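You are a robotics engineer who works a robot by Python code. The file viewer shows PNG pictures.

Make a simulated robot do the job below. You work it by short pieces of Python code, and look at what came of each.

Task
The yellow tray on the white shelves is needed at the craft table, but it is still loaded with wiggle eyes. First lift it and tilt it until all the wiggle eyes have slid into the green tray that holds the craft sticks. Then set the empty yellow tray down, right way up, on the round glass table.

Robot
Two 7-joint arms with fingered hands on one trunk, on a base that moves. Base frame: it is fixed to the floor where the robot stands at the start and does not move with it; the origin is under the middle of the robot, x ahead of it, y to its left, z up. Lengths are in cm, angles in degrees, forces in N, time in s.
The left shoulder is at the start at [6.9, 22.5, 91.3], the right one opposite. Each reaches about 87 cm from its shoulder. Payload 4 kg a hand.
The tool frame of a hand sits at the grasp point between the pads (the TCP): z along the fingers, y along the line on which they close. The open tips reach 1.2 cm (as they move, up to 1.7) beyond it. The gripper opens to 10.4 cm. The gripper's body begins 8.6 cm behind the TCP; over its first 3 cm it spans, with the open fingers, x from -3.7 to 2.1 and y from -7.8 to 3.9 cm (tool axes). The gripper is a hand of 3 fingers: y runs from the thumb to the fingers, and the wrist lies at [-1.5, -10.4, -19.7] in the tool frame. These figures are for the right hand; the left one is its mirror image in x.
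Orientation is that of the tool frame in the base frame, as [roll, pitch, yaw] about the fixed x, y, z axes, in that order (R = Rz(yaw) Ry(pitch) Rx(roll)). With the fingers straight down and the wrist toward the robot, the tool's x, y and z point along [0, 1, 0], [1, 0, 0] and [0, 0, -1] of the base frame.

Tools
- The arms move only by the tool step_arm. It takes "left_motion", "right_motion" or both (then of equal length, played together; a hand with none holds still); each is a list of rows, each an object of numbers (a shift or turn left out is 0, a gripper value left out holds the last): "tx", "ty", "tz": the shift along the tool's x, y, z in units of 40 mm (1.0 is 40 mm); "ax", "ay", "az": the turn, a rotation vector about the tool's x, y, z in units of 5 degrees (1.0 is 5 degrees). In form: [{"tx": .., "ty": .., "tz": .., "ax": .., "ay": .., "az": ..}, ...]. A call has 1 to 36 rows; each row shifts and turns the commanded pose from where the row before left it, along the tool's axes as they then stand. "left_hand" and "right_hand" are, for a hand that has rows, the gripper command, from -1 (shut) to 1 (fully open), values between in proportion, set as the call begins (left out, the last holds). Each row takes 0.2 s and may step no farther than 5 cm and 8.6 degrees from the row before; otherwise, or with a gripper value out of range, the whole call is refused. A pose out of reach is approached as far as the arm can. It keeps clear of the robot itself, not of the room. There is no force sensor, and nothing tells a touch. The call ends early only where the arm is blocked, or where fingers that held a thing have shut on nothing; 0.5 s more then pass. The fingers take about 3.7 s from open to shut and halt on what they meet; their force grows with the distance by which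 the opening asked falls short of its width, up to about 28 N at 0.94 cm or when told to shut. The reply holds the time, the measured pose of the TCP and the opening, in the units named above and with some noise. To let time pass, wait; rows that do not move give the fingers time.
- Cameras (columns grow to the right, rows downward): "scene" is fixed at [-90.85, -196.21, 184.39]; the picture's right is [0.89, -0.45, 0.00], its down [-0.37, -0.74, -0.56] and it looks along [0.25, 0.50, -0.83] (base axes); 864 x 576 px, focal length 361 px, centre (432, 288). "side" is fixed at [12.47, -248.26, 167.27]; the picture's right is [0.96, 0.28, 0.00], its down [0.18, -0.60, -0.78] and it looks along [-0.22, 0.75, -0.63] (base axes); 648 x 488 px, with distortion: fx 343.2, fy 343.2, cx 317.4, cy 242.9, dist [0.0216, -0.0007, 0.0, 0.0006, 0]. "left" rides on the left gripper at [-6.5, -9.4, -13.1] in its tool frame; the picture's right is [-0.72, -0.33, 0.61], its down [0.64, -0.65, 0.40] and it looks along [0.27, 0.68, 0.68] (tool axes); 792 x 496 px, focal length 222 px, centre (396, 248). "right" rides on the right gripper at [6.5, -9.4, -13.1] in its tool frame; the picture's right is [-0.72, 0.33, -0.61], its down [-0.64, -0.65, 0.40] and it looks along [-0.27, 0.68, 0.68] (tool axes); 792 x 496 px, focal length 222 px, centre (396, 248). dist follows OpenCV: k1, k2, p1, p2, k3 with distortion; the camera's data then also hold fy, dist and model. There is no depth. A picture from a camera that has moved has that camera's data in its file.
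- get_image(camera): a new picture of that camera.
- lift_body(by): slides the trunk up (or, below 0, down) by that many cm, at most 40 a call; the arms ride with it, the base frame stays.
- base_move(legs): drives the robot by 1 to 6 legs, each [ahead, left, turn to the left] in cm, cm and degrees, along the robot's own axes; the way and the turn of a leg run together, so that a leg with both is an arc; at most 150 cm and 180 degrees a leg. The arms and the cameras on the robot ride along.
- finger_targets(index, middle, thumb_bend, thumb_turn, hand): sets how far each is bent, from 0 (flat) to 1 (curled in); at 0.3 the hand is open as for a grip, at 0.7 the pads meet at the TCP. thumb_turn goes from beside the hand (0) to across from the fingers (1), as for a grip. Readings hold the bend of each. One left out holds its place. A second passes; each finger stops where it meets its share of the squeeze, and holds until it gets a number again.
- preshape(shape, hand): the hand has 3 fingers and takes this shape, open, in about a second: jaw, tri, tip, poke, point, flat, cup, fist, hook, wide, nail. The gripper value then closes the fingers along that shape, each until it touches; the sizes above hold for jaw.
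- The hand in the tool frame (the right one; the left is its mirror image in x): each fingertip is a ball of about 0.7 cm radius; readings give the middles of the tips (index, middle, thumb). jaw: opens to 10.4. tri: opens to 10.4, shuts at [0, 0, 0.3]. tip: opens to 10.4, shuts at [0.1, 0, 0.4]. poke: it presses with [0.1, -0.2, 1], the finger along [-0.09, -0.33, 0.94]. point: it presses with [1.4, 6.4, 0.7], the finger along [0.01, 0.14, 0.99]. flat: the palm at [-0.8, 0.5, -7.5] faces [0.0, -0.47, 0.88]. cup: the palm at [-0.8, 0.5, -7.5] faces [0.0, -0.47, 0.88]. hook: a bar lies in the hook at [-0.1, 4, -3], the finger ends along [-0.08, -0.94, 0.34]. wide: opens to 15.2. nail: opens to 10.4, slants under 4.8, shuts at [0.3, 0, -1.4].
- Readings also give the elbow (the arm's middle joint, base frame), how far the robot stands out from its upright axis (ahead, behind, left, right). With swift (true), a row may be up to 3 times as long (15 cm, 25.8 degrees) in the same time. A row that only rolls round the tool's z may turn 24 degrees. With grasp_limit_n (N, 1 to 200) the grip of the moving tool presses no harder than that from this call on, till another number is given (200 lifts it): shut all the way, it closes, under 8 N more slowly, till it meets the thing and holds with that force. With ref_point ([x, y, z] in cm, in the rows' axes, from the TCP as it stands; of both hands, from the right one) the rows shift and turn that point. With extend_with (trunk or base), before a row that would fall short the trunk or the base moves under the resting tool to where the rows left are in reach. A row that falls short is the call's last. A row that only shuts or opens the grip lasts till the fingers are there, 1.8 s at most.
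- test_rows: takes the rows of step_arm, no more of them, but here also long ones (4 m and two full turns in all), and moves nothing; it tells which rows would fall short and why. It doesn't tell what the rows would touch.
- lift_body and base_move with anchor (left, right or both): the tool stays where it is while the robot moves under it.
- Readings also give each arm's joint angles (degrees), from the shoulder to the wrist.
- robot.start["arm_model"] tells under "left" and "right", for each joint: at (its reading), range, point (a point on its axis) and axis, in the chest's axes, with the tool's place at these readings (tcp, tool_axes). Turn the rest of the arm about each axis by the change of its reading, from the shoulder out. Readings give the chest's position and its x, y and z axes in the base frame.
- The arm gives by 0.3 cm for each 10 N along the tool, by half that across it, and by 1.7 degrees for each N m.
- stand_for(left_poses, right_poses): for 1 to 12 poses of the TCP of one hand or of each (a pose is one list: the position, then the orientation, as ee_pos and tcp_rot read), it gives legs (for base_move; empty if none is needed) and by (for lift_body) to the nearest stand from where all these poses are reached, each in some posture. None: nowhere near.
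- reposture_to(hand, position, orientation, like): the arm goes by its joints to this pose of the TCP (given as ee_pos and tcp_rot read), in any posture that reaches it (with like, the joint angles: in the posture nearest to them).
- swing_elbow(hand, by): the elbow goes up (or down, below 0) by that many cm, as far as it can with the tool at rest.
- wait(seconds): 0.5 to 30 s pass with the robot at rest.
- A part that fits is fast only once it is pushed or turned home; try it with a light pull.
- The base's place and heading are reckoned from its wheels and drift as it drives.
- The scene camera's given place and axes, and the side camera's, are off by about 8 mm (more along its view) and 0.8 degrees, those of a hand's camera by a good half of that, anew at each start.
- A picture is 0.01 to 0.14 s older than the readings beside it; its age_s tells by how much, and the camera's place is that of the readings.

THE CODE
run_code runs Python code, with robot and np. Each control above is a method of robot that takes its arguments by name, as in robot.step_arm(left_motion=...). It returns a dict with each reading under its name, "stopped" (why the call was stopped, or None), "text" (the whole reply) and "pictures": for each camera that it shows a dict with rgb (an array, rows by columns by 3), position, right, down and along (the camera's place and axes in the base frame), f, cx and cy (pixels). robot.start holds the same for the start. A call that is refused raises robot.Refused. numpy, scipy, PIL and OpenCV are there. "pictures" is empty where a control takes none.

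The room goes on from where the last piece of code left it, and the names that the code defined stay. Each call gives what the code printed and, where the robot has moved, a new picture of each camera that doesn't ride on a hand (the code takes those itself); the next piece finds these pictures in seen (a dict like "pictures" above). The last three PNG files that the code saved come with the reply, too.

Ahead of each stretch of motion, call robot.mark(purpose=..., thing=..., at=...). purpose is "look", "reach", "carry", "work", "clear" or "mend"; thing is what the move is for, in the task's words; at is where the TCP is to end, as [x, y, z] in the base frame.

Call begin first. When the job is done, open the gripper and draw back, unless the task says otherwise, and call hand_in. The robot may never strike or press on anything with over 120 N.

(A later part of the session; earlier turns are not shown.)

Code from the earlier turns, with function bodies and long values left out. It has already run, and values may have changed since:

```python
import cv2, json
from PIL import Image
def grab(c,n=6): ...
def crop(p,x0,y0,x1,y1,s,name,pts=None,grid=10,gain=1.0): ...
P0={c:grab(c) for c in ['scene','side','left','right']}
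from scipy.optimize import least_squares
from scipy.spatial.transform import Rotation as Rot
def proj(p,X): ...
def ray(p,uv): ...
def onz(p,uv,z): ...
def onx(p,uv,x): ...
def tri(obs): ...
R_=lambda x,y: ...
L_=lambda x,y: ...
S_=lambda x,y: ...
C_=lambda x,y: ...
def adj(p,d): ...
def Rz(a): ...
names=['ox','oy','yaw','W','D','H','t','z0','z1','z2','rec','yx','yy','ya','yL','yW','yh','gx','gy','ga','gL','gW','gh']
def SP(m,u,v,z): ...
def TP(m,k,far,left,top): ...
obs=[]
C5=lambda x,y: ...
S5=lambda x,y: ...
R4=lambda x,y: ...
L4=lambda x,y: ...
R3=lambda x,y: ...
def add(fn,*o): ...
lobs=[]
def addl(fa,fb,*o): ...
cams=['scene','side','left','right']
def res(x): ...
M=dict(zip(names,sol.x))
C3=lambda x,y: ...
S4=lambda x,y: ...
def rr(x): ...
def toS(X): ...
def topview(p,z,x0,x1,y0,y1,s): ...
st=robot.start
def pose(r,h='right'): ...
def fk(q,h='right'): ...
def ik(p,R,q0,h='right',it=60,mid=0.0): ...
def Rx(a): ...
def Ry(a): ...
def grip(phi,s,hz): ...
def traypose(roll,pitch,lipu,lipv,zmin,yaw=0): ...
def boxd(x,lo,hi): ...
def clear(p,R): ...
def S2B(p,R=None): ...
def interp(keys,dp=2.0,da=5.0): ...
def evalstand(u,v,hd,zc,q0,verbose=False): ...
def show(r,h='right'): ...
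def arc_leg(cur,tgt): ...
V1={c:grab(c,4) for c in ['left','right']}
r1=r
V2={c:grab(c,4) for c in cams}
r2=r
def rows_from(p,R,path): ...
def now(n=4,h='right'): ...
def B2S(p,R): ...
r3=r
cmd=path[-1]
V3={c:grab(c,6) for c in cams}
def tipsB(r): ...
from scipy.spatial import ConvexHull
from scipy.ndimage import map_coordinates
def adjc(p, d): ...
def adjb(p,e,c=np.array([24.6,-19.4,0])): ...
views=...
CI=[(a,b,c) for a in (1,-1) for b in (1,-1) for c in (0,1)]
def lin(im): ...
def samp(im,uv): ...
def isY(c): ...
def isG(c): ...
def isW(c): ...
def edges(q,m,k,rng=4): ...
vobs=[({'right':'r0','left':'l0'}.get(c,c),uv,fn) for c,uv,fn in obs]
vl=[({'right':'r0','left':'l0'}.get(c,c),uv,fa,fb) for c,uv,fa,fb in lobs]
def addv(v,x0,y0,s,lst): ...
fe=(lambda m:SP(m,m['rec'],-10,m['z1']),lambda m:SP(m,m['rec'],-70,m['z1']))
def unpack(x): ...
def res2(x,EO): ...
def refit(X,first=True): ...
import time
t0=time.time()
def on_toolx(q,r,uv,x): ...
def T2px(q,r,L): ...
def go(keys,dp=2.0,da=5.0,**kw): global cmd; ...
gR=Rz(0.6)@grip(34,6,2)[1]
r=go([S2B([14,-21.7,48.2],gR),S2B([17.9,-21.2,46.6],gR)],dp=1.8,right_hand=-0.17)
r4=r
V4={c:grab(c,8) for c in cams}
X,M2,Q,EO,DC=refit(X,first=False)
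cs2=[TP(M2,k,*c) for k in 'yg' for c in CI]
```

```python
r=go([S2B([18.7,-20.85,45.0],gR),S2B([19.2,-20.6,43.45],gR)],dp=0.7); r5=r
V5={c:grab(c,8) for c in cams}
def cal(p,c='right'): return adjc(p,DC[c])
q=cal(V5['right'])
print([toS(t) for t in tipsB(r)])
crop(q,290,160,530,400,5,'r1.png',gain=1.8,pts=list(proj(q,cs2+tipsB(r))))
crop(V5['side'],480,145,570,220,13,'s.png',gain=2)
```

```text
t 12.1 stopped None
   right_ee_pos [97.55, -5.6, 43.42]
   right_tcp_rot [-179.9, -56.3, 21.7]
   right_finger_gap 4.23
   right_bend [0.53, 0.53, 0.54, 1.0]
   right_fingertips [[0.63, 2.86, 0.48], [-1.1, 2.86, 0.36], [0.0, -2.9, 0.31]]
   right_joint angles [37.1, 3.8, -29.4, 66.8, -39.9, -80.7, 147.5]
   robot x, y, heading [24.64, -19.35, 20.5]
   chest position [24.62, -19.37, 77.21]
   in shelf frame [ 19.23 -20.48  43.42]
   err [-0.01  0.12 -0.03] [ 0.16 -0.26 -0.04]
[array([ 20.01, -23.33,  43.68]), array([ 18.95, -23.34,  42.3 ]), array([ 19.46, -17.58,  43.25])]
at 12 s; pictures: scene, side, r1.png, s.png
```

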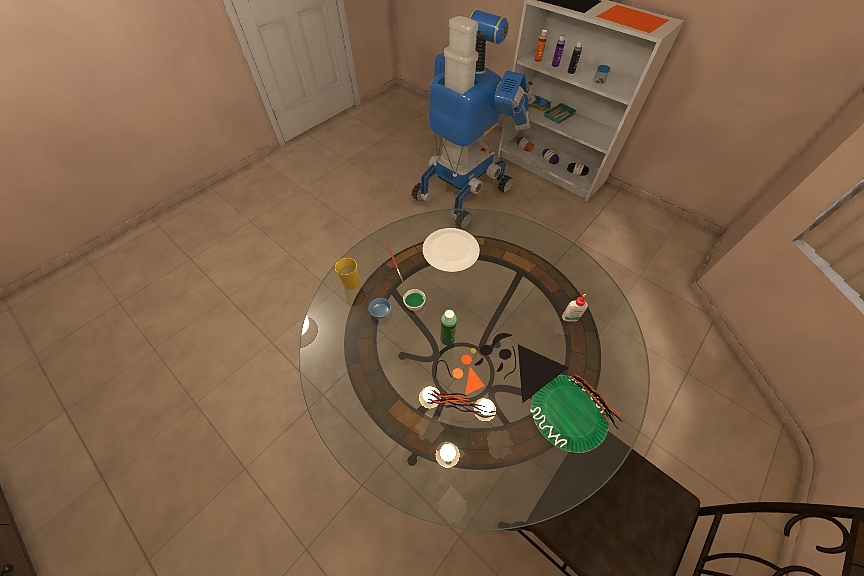

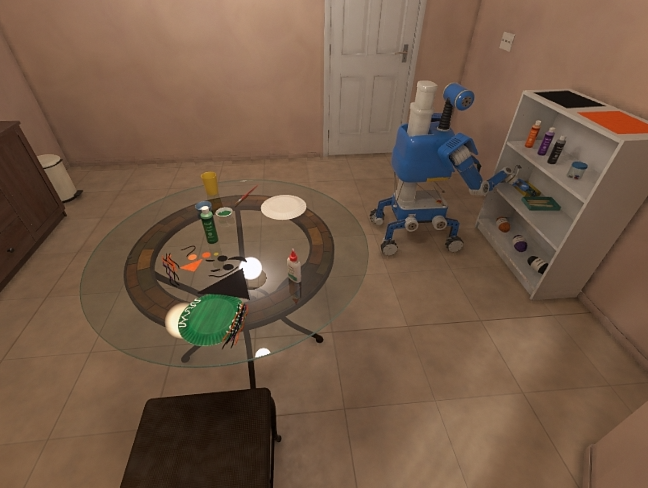

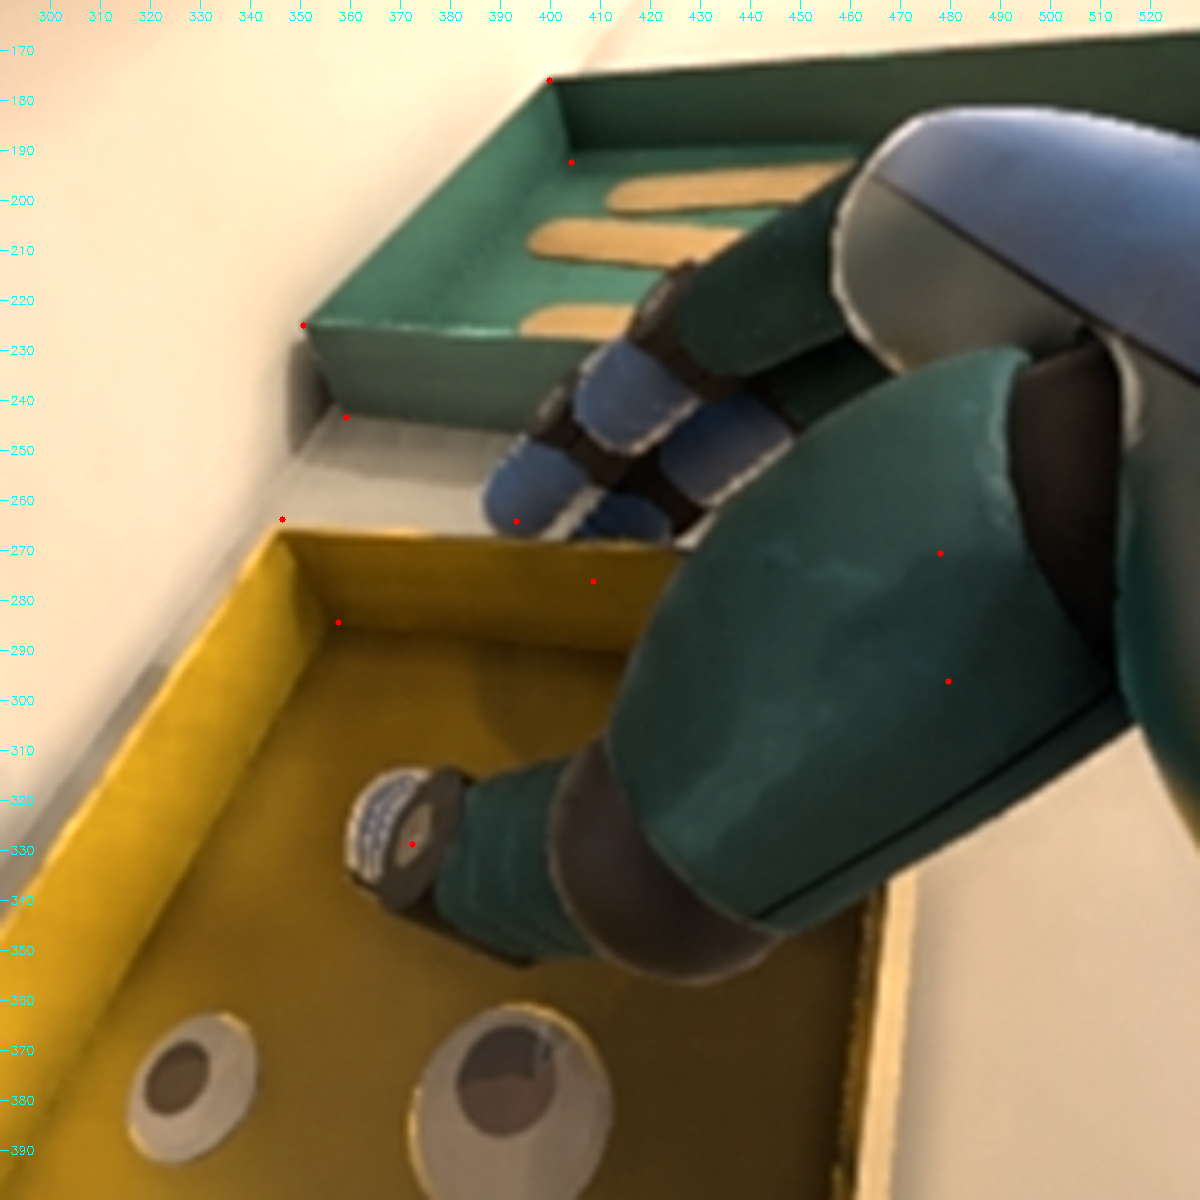

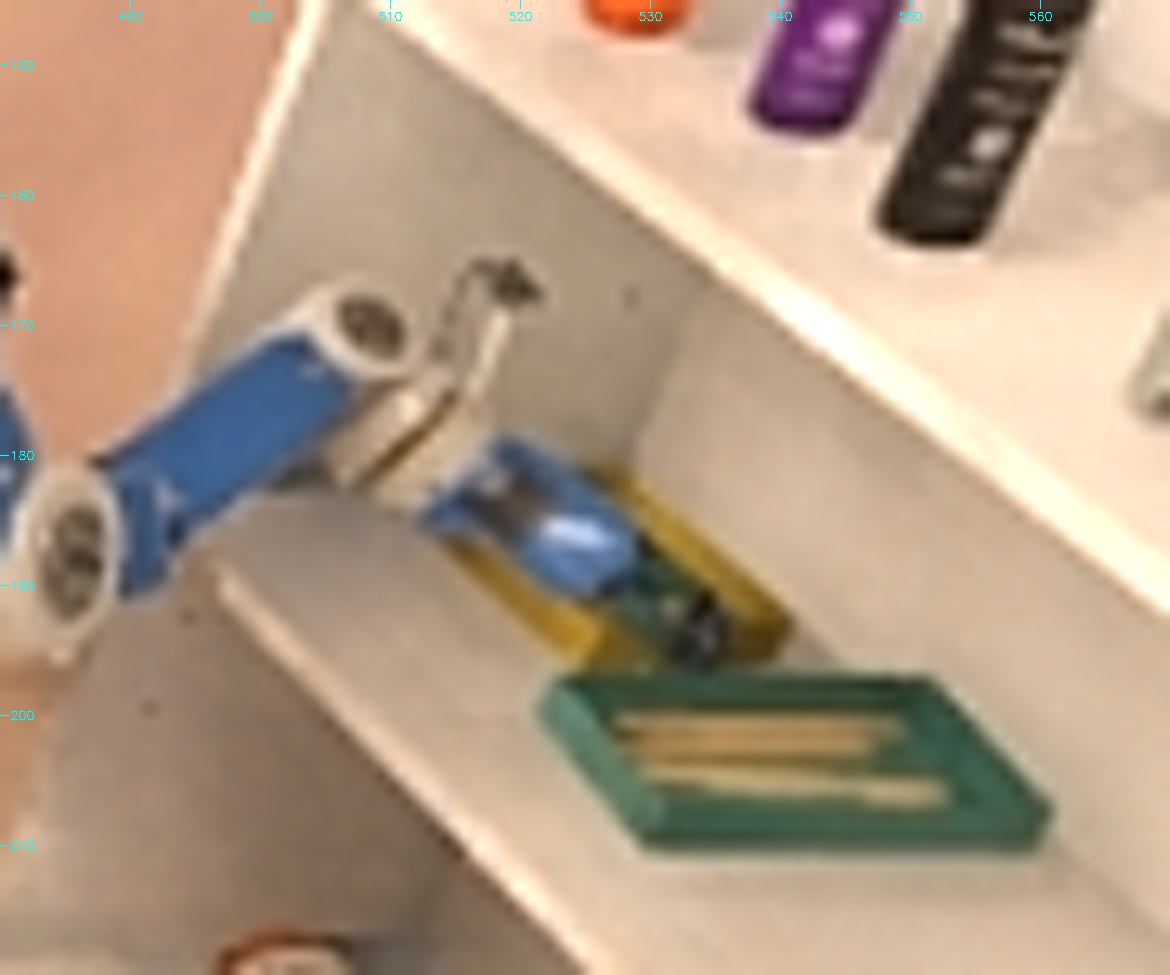

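```python
# camera mount in the tool frame, from all readings so far
pairs=[(st,P0['right']),(r1,V1['right']),(r2,V2['right']),(r3,V3['right']),(r4,V4['right']),(r5,V5['right'])]
cp=[];cR=[]
for r_,v in pairs:
    p,R=pose(r_); cp.append(R.T@(v['position']-p)); cR.append(R.T@np.array([v['right'],v['down'],v['along']]).T); print(cp[-1])
CP=np.mean(cp,0); CR=Rot.from_matrix(cR).mean().as_matrix(); print(CP,CR)
print([robot.get_image(camera='right')['pictures']['right']['position'] for i in range(3)])
def handpose(v):
    R=Rot.from_matrix(np.array([v['right'],v['down'],v['along']]).T).as_matrix()@CR.T; return v['position']-R@CP,R
p,R=handpose(V5['right']); print(toS(p),[toS(p+R@np.array(t)) for t in r5['right_fingertips']])
print('rim',[toS(onz(q,uv,44.2)) for uv in [(346,265.8),(390,267.7),(425,269.5),(472.5,335),(467,399),(290,345)]])
print('rim before',[toS(onz(Q['r4'],uv,44.2)) for uv in [(344.8,290.7),(385,295),(410,298),(459,342),(452,399),(280,393)]])
print('eyes',[toS(onz(q,uv,41.9)) for uv in [(328.5,377.8),(392,382.5)]],[toS(onz(Q['r4'],uv,41.9)) for uv in [(330.7,396),(386,402.7)]])
```

```text
[  6.39  -9.37 -12.98]
[  6.39  -9.32 -13.14]
[  6.51  -9.49 -12.99]
[  6.54  -9.45 -13.16]
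[  6.38  -9.37 -13.04]
[  6.58  -9.31 -13.17]
[  6.46  -9.38 -13.08] [[-0.72 -0.64 -0.27]
 [ 0.33 -0.65  0.68]
 [-0.61  0.4   0.68]]
[array([87.32,  0.32, 56.21]), array([87.32,  0.32, 56.21]), array([87.32,  0.32, 56.21])]
[ 19.22 -20.57  43.57] [array([ 20.  , -23.42,  43.83]), array([ 18.94, -23.43,  42.45]), array([ 19.46, -17.67,  43.4 ])]
rim [array([ 24.07, -22.27,  44.2 ]), array([ 19.78, -22.4 ,  44.2 ]), array([ 16.87, -22.46,  44.2 ]), array([ 13.04, -17.9 ,  44.2 ]), array([ 12.96, -14.85,  44.2 ]), array([ 24.09, -14.89,  44.2 ])]
rim before [array([ 24.12, -22.45,  44.2 ]), array([ 19.72, -22.54,  44.2 ]), array([ 17.33, -22.56,  44.2 ]), array([ 12.85, -19.55,  44.2 ]), array([ 12.75, -16.15,  44.2 ]), array([ 24.08, -13.34,  44.2 ])]
eyes [array([ 21.77, -14.36,  41.9 ]), array([ 17.47, -15.21,  41.9 ])] [array([ 21.71, -14.58,  41.9 ]), array([ 17.37, -15.37,  41.9 ])]
at 12 s; pictures: none, as the robot has not moved
```

```python
r=go([S2B([19.2,-20.7,43.32],gR),S2B([19.2,-21.05,43.3],gR)],dp=0.06,right_hand=-1); r6=r
V6={c:grab(c,8) for c in cams}
q=cal(V6['right']); p,R=handpose(V6['right']); print(toS(p),[toS(p+R@np.array(t)) for t in r['right_fingertips']])
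crop(q,290,160,530,400,5,'r1.png',gain=1.8,pts=list(proj(q,cs2+[p+R@np.array(t) for t in r['right_fingertips']])))
crop(q,0,0,792,496,1.5,'r.png',gain=1.6,grid=50)
crop(V6['left'],340,0,580,160,4,'l.png',gain=1.6,pts=proj(cal(V6['left'],'left'),cs2))
```

```text
t 15.6 stopped None
   right_ee_pos [97.62, -5.97, 43.44]
   right_tcp_rot [180.0, -56.5, 21.8]
   right_finger_gap 0.0
   right_bend [0.7, 0.71, 0.68, 1.0]
   right_fingertips [[0.59, 0.12, 0.36], [-1.32, 0.36, 0.27], [-0.04, -0.9, 0.23]]
   right_joint angles [36.8, 4.2, -29.2, 67.1, -39.9, -80.3, 147.5]
   robot x, y, heading [24.64, -19.35, 20.5]
   chest position [24.57, -19.36, 77.21]
   in shelf frame [ 19.16 -20.85  43.44]
   err [-0.11  0.17  0.14] [ 0.19 -0.46 -0.03]
[ 19.1  -20.86  43.57] [array([ 19.73, -20.97,  43.87]), array([ 18.61, -21.23,  42.32]), array([ 19.26, -19.96,  43.41])]
at 16 s; pictures: scene, side, r1.png, r.png, l.png
```

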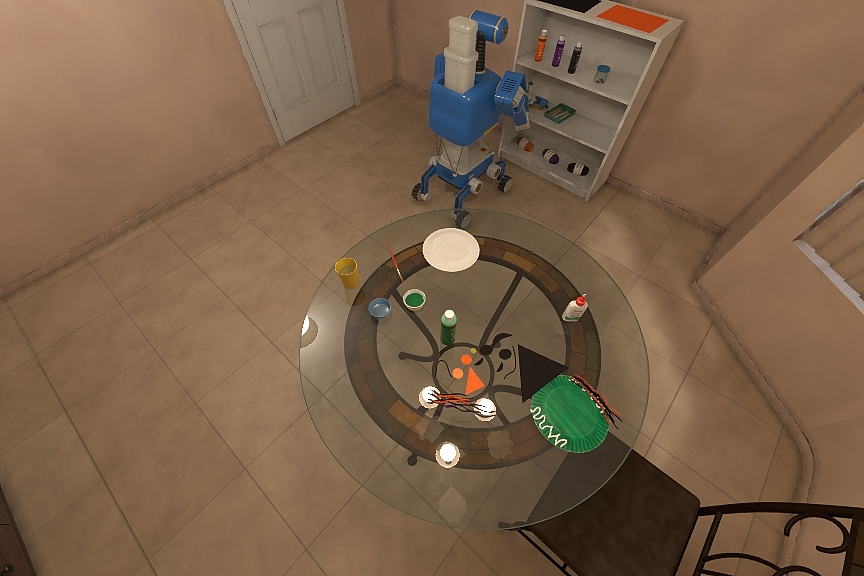

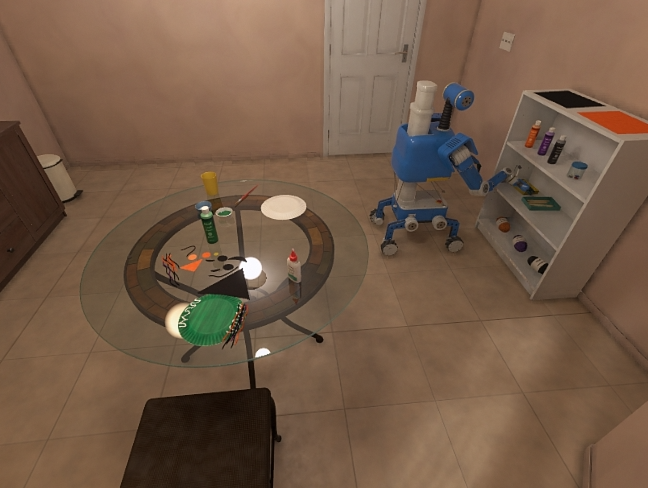

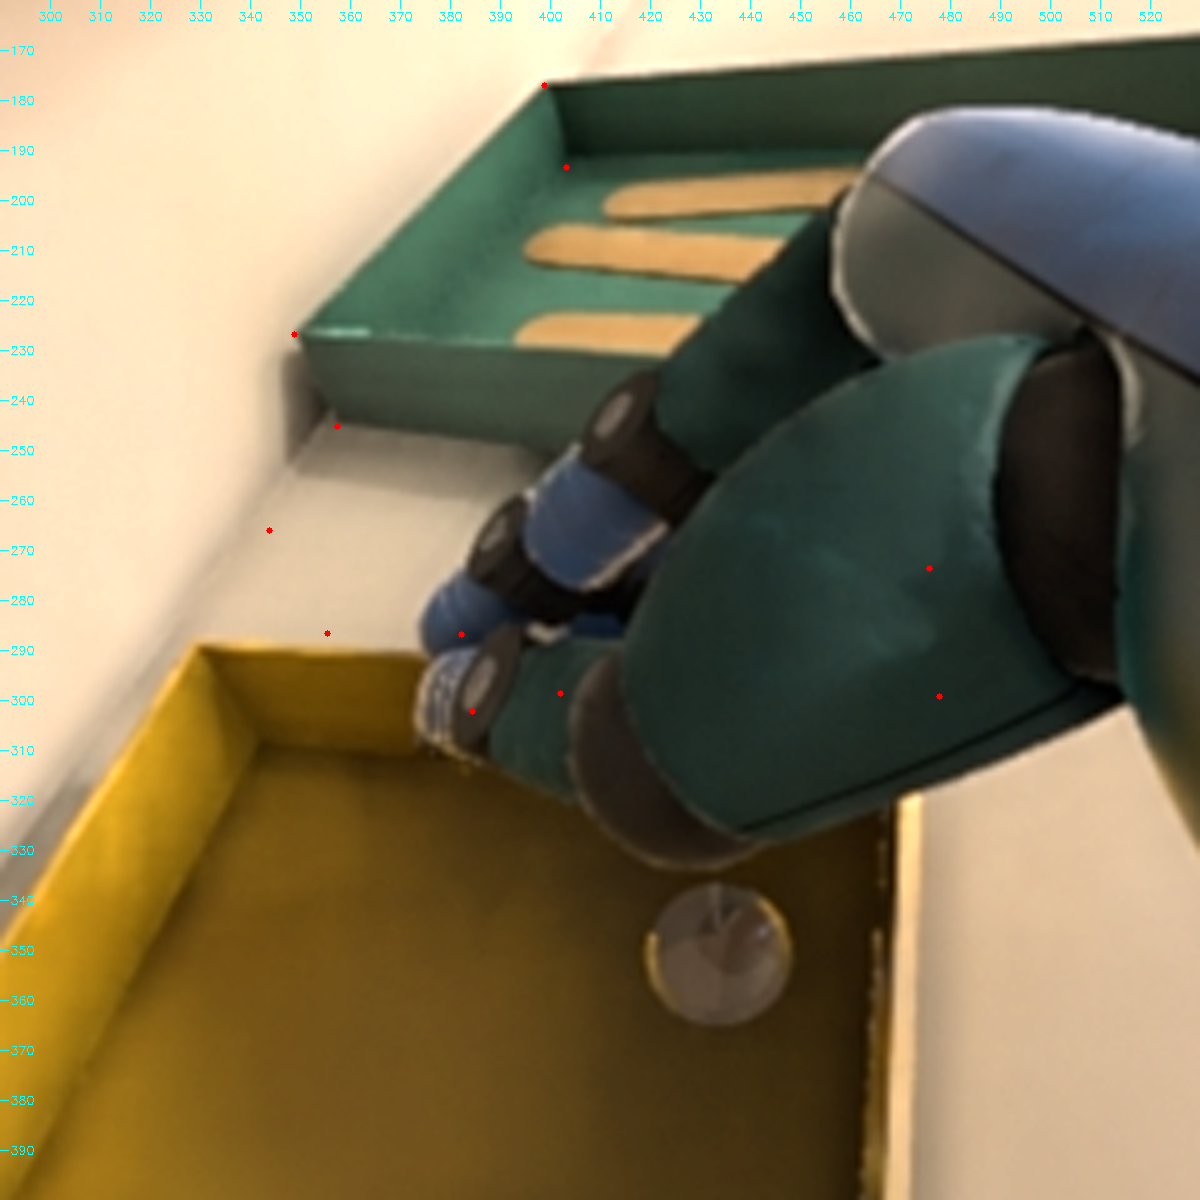

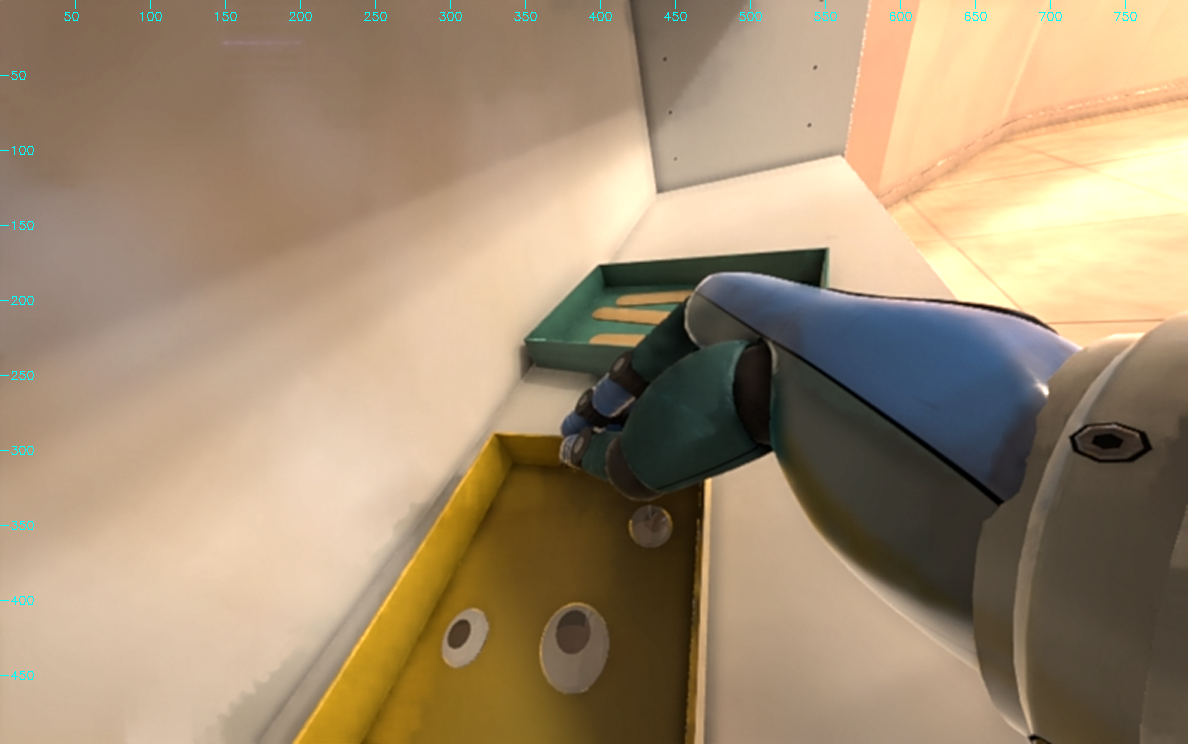

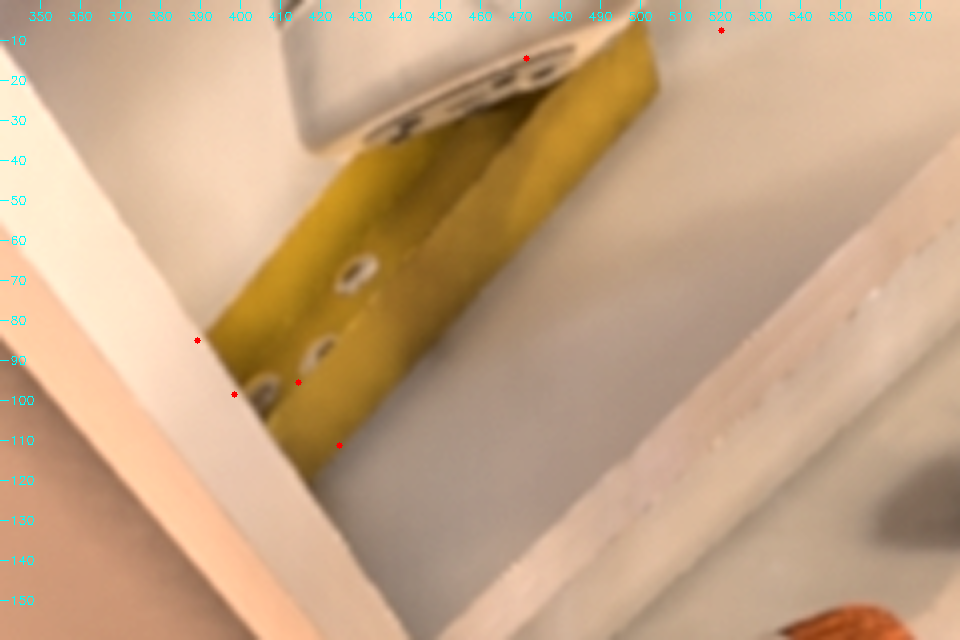

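```python
robot.mark(purpose='carry',thing='yellow tray',at=[float(v) for v in S2B([16.5,-50,49])])
r=go([S2B([19.2,-21.0,43.8],gR),S2B([19.1,-21.0,44.6],gR),S2B([18.2,-21.8,48.3],gR)],dp=1.0); r7=r
V7={c:grab(c,8) for c in cams}
q=cal(V7['right']); p,R=handpose(V7['right']); print(toS(p))
crop(q,0,0,792,496,1.5,'r.png',gain=1.6,grid=50)
crop(V7['left'],340,0,580,160,4,'l.png',gain=1.6)
crop(V7['side'],480,145,570,220,13,'s.png',gain=2)
```

```text
t 17.3 stopped None
   right_ee_pos [97.03, -7.29, 48.41]
   right_tcp_rot [-180.0, -56.2, 21.7]
   right_finger_gap 0.0
   right_bend [0.71, 0.71, 0.68, 1.0]
   right_fingertips [[0.6, 0.0, 0.34], [-0.9, 0.37, 0.41], [-0.05, -0.9, 0.21]]
   right_joint angles [36.2, 6.7, -28.1, 77.9, -37.5, -86.4, 140.3]
   robot x, y, heading [24.64, -19.35, 20.5]
   chest position [24.61, -19.33, 77.15]
   in shelf frame [ 18.13 -21.87  48.41]
   err [-0.04 -0.09  0.11] [ 0.07 -0.19 -0.13]
[ 18.23 -21.98  48.5 ]
at 17 s; pictures: scene, side, r.png, l.png, s.png
```

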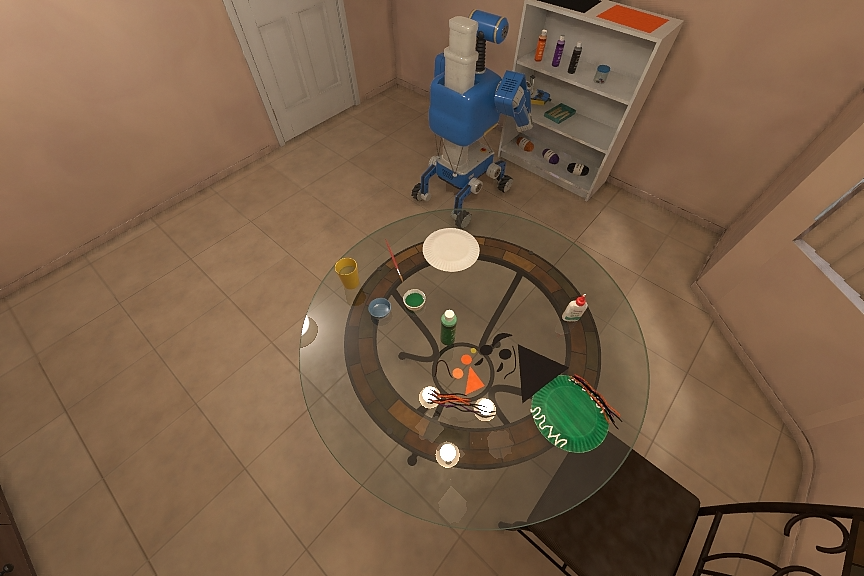

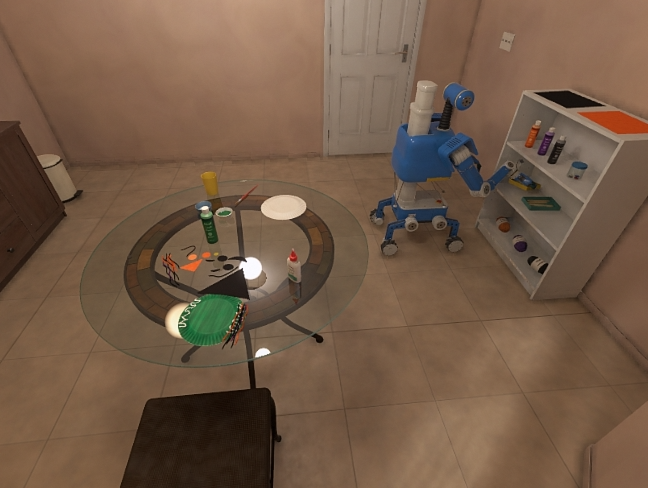

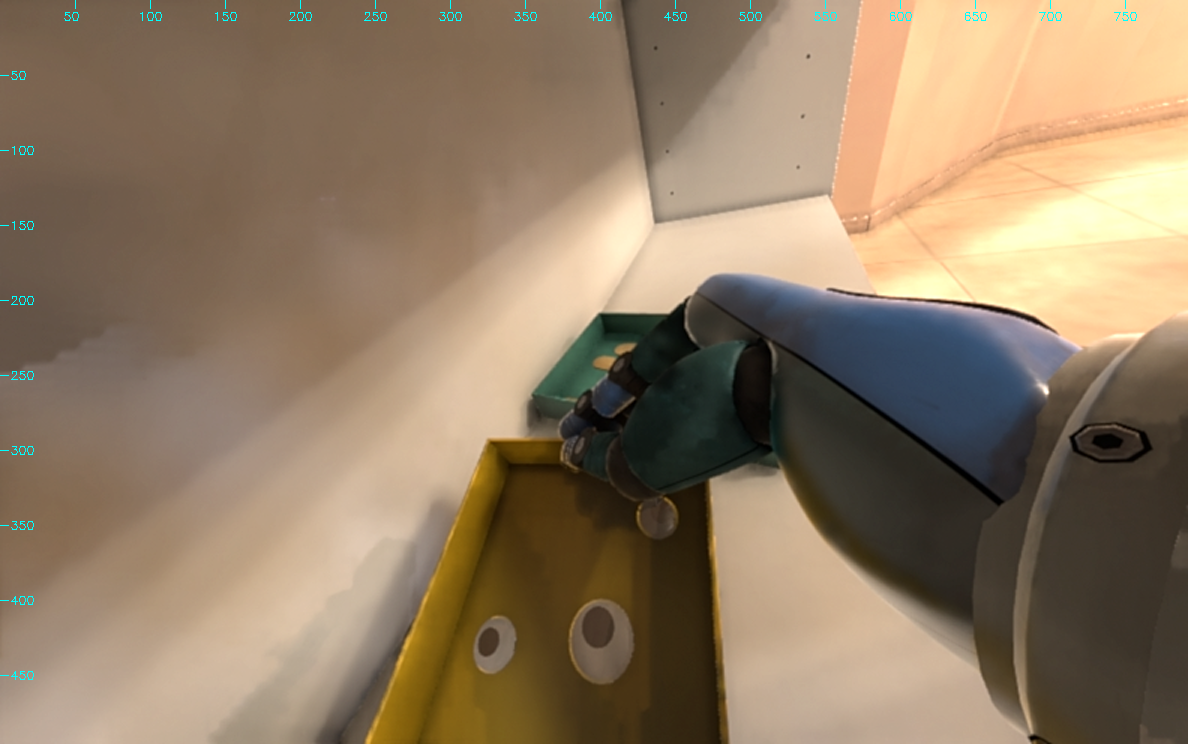

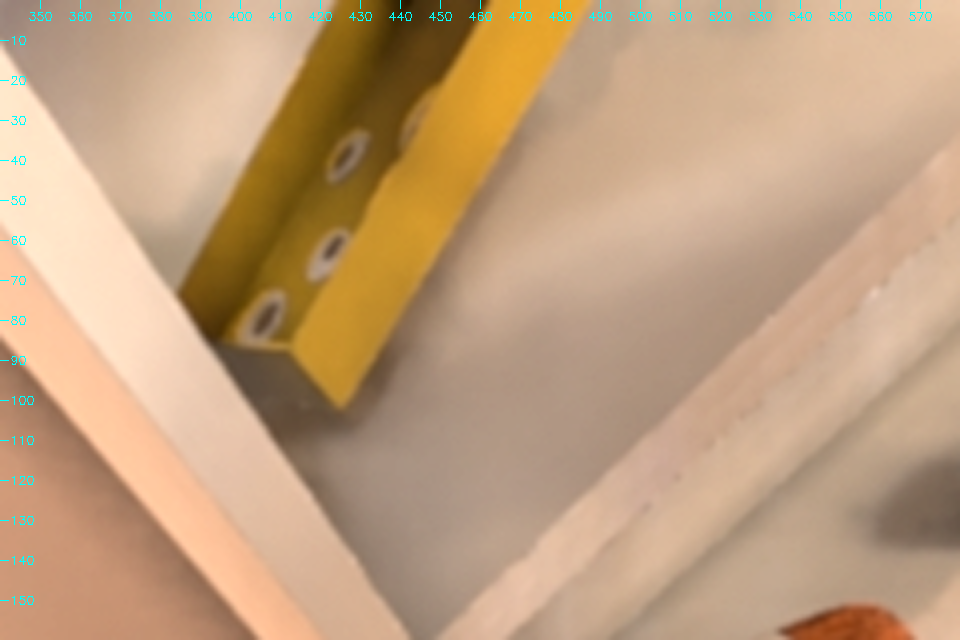

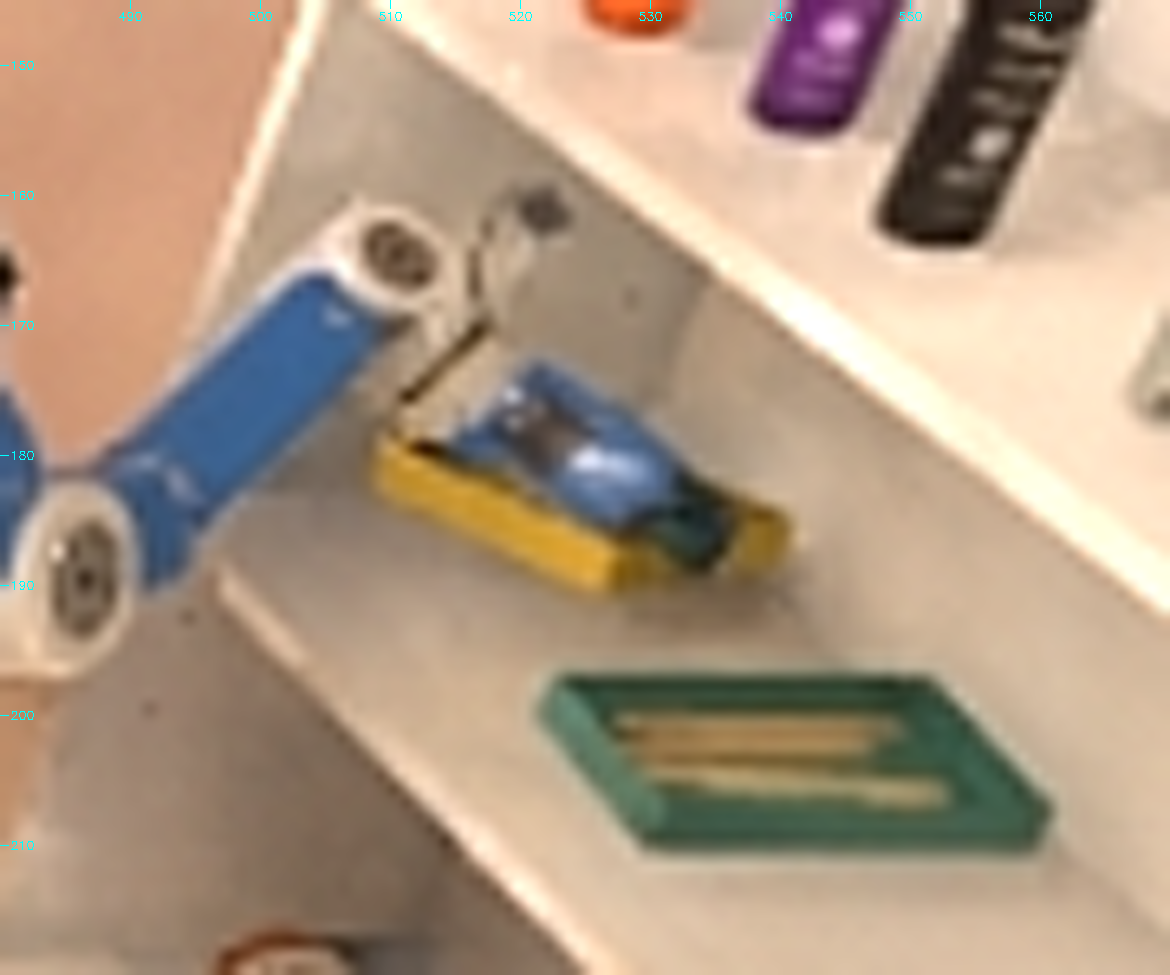

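```python
YL,YW,YH=16.9,11.03,2.75
def YC(a,b,c): return np.array([a*YW/2,b*YL/2,c*YH])
corners=np.array([YC(*c) for c in CI])
EDG=[(i,j) for i in range(8) for j in range(i) if sum(np.array(CI[i])!=np.array(CI[j]))==1]
def fit_tray(T0,pobs=(),lob=(),extra=None):
    def TT(x): return T0[0]+x[:3],Rot.from_rotvec(np.radians(x[3:6])).as_matrix()@T0[1]
    def f(x):
        t,R=TT(x); r=[]
        for q,uv,c in pobs: r+=list(proj(q,t+R@c)[0]-uv)
        for q,uv,c1,c2 in lob:
            o,d=ray(q,uv); n=np.cross(t+R@c1-o,t+R@c2-o); r.append(n@d/np.linalg.norm(n)*q['f'])
        if extra: r+=list(extra(t,R))
        return np.r_[r,x[:3]/5,x[3:]/30]
    s=least_squares(f,np.zeros(6),loss='soft_l1'); print('res',s.fun[:-6] if len(s.fun)<50 else np.sqrt(np.mean(s.fun[:-6]**2))); return TT(s.x)
def draw_tray(q,T,x0,y0,x1,y1,s,name,gain=1.6,grid=50,pts=None):
    im=crop(q,x0,y0,x1,y1,s,name,gain=gain,grid=grid,pts=pts)
    W=T[0]+corners@T[1].T
    for i,j in EDG:
        L=np.linspace(W[i],W[j],20); L=L[(L-q['position'])@q['along']>1]
        if len(L)<2: continue
        uv=(proj(q,L)-[x0,y0])*s; cv2.polylines(im,[np.round(uv).astype(np.int32)],False,(255,0,255),1)
    Image.fromarray(im).save(name)
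def tell(T):
    p,R=B2S(*T); print('tray centre',p,'rpy',Rot.from_matrix(R).as_euler('xyz',degrees=True))
    for c,w in zip(CI,p+corners@R.T): print('  ',c,w)
qr=cal(V7['right']); ql=cal(V7['left'],'left'); qs=dict(Q['side'],rgb=V7['side']['rgb'])
a15=lambda x,y:np.array([x,y])/1.5; l4=lambda x,y:np.array([340+x/4,y/4]); s13=lambda x,y:np.array([480+x/13,145+y/13])
T7=fit_tray(S2B([17.5,-13,45],np.eye(3)),
  [(qr,a15(488,438),YC(1,-1,1)),(ql,l4(291,347),YC(-1,1,1)),(ql,l4(341,411),YC(-1,1,0)),(qs,s13(603,593),YC(-1,-1,0)),(qs,s13(373,487),YC(-1,1,0))],
  [(qr,a15(365,742),YC(1,1,1),YC(1,-1,1)),(qr,a15(557,438),YC(1,-1,1),YC(-1,-1,1)),(qr,a15(709,485),YC(-1,1,1),YC(-1,-1,1)),(qr,a15(728,742),YC(-1,1,1),YC(-1,-1,1)),
   (ql,l4(336,0),YC(1,1,1),YC(1,-1,1)),(ql,l4(177,293),YC(1,1,1),YC(1,-1,1)),(ql,l4(586,0),YC(-1,1,0),YC(-1,-1,0)),(ql,l4(480,0),YC(-1,1,1),YC(-1,-1,1))])
tell(T7)
p,R=handpose(V7['right'])
print('tips in tray frame',[T7[1].T@(p+R@np.array(t)-T7[0]) for t in r7['right_fingertips']])
draw_tray(qr,T7,230,220,510,496,4,'r.png',gain=2.2,grid=10)
draw_tray(ql,T7,340,0,580,160,4,'l.png')
crop(qr,350,250,440,340,12,'r1.png',gain=3.5)
```

```text
res [-0.48  0.23 -0.46 -0.08  0.94 -1.26 -0.23 -0.5   0.23  0.12  0.76 -0.23 -2.61  0.59 -0.35 -1.36 -0.11 -0.75]
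tray centre [ 16.63 -13.53  45.11] rpy [-10.64   0.84   7.18]
   (1, 1, 0) [21.04 -4.6  43.47]
   (1, 1, 1) [21.02 -4.09 46.17]
   (1, -1, 0) [ 23.16 -21.07  46.58]
   (1, -1, 1) [ 23.14 -20.57  49.29]
   (-1, 1, 0) [10.1  -5.98 43.63]
   (-1, 1, 1) [10.08 -5.47 46.33]
   (-1, -1, 0) [ 12.22 -22.45  46.75]
   (-1, -1, 1) [ 12.2  -21.94  49.45]
tips in tray frame [array([ 1.09, -9.2 ,  2.06]), array([ 0.3 , -9.23,  0.73]), array([ 0.74, -8.18,  1.77])]
at 17 s; pictures: r.png, l.png, r1.png
```

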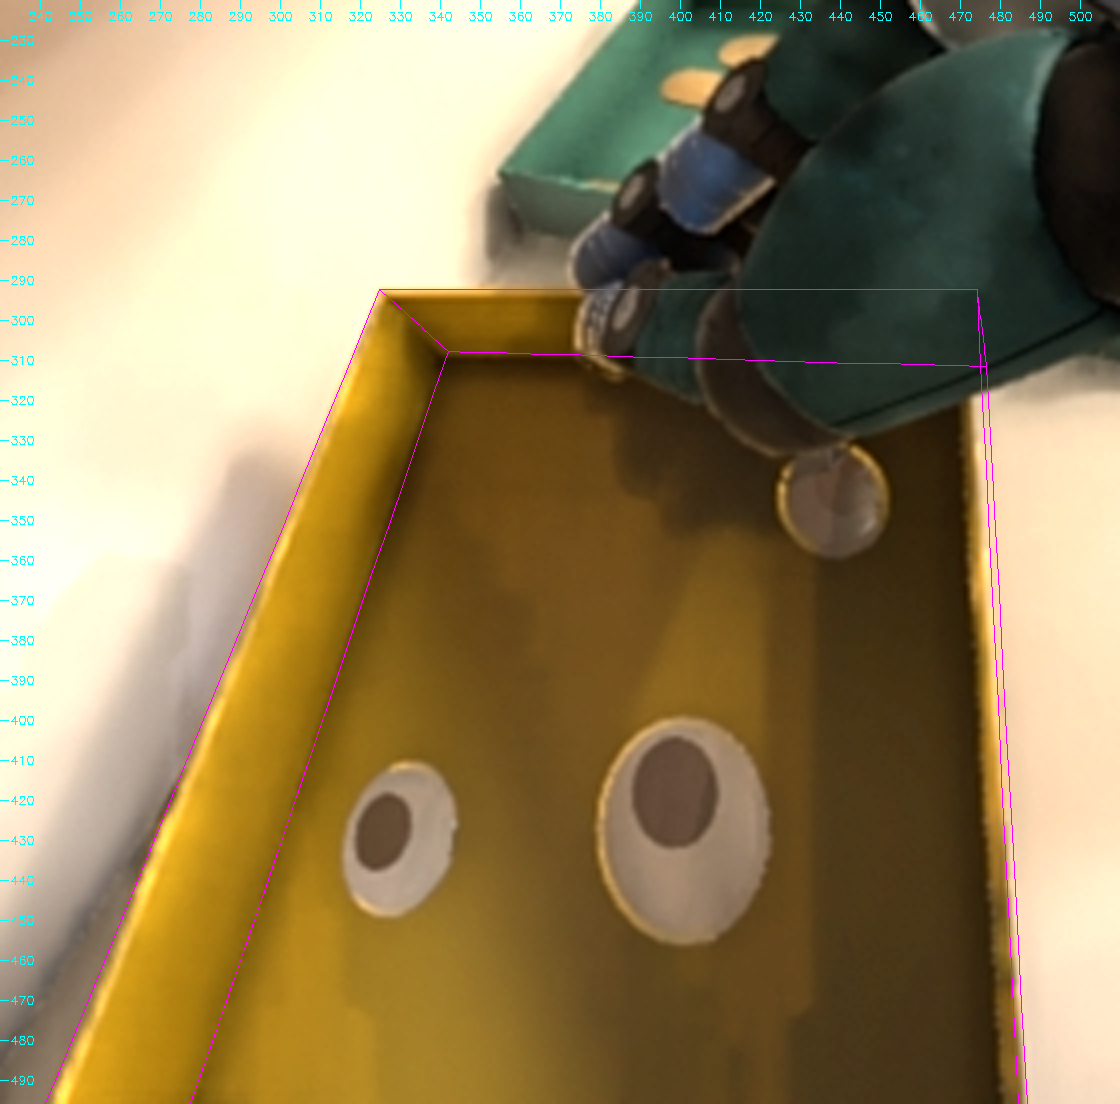

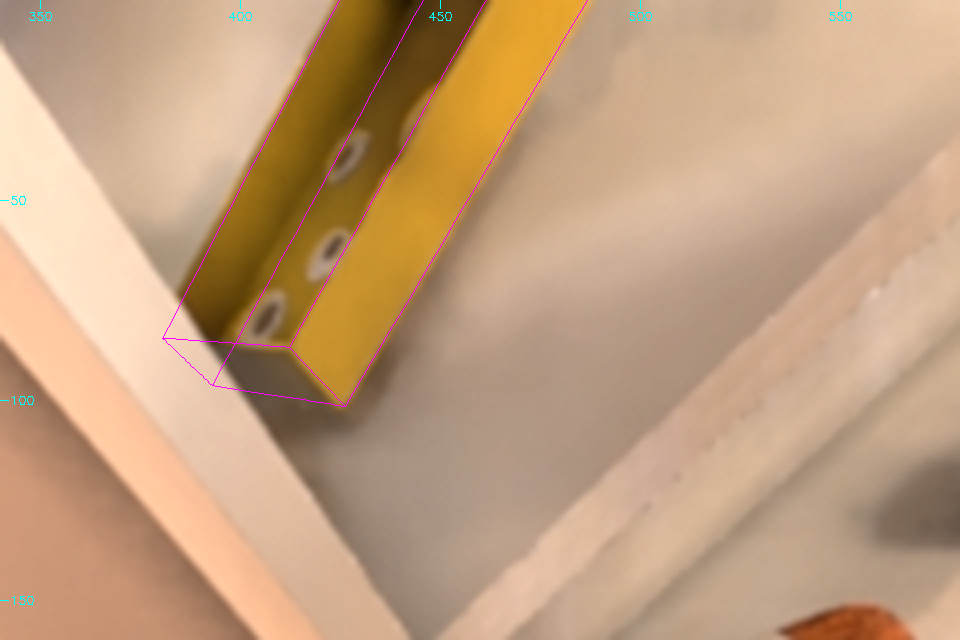

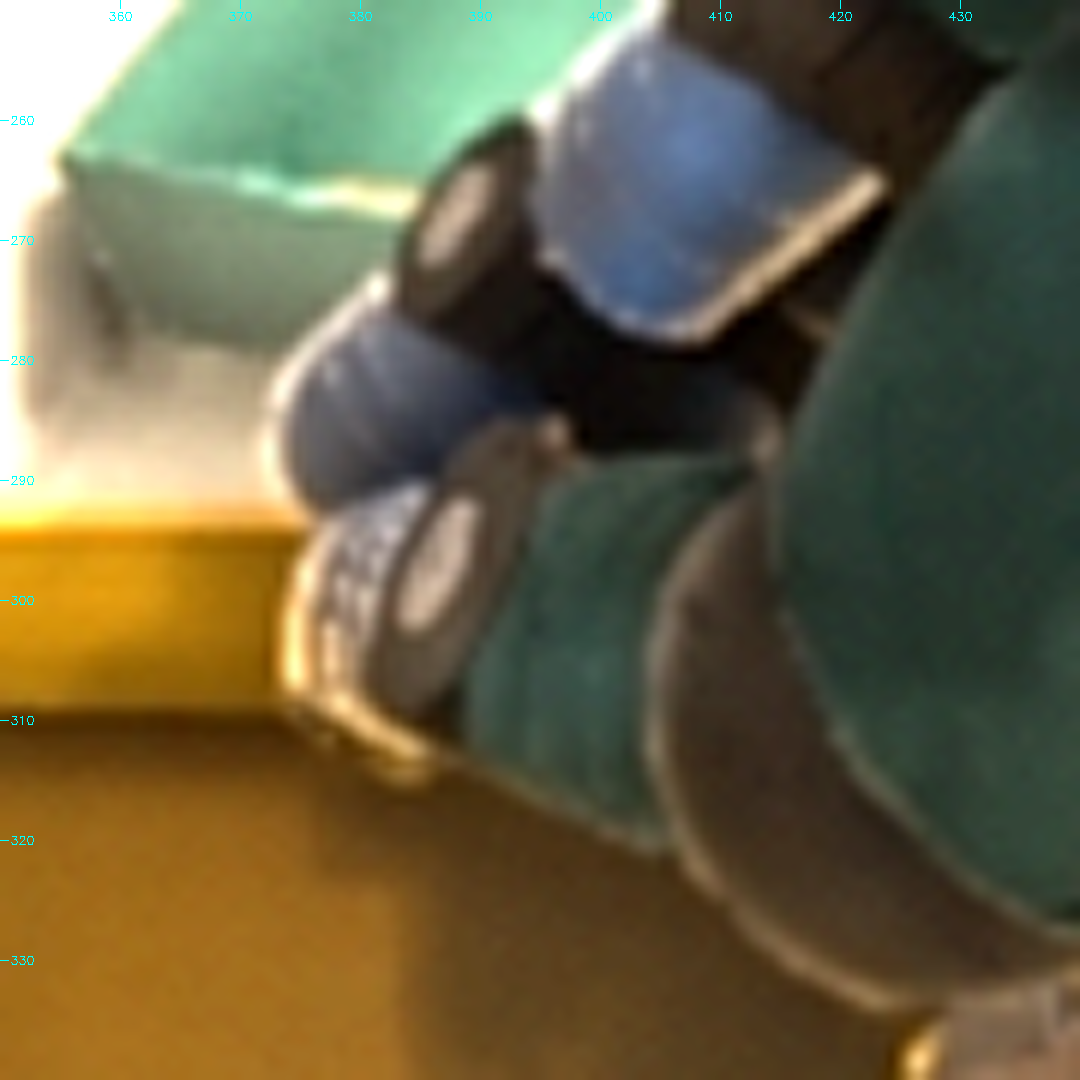

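```python
r=robot.wait(seconds=1.0); show(r); r8=r
V8=grab('right',8)
def ymask(im): 
    im=im.astype(float); return (im[...,2]<0.5*im[...,1])&(im[...,0]>im[...,1])&(im[...,0]>25)
for v in (V7['right'],V8):
    m=ymask(v['rgb']); print([(np.where(m[y])[0].min(),np.where(m[y])[0].max()) for y in (350,420,490)])
ob=[(Q['side'],(508.7,160.2),r3),(Q['side'],(519,167),r5),(Q['side'],(521.6,161.3),r7),(adjc(P0['scene'],DC['scene']),(487.9,78.6),st)]
def f(x):
    out=[T2px(q,r_,[x])[0]-uv for q,uv,r_ in ob]
    p,R=pose(st,'left'); out.append(proj(adjc(P0['side'],DC['side']),p+R@(x*[-1,1,1]))[0]-(442,131.8))
    return np.concatenate(out)
s=least_squares(f,[7,-10,-14]); print(s.x,s.fun)
```

```text
t 18.3 stopped None
   right_ee_pos [97.03, -7.26, 48.42]
   right_tcp_rot [-180.0, -56.3, 21.7]
   right_finger_gap 0.0
   right_bend [0.71, 0.71, 0.68, 1.0]
   right_fingertips [[0.6, 0.0, 0.34], [-0.79, 0.47, 0.44], [-0.08, -0.92, 0.22]]
   right_joint angles [36.2, 6.6, -28.1, 77.8, -37.6, -86.4, 140.4]
   robot x, y, heading [24.64, -19.35, 20.5]
   chest position [24.61, -19.33, 77.16]
   in shelf frame [ 18.15 -21.84  48.42]
[(np.int64(303), np.int64(474)), (np.int64(273), np.int64(479)), (np.int64(245), np.int64(484))]
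[(np.int64(302), np.int64(560)), (np.int64(272), np.int64(478)), (np.int64(245), np.int64(483))]
[  7.1  -11.06 -15.4 ] [ 0.   -0.04  0.12 -0.26 -0.14 -0.34  0.28  0.47  0.16 -0.2 ]
at 18 s; pictures: scene, side
```

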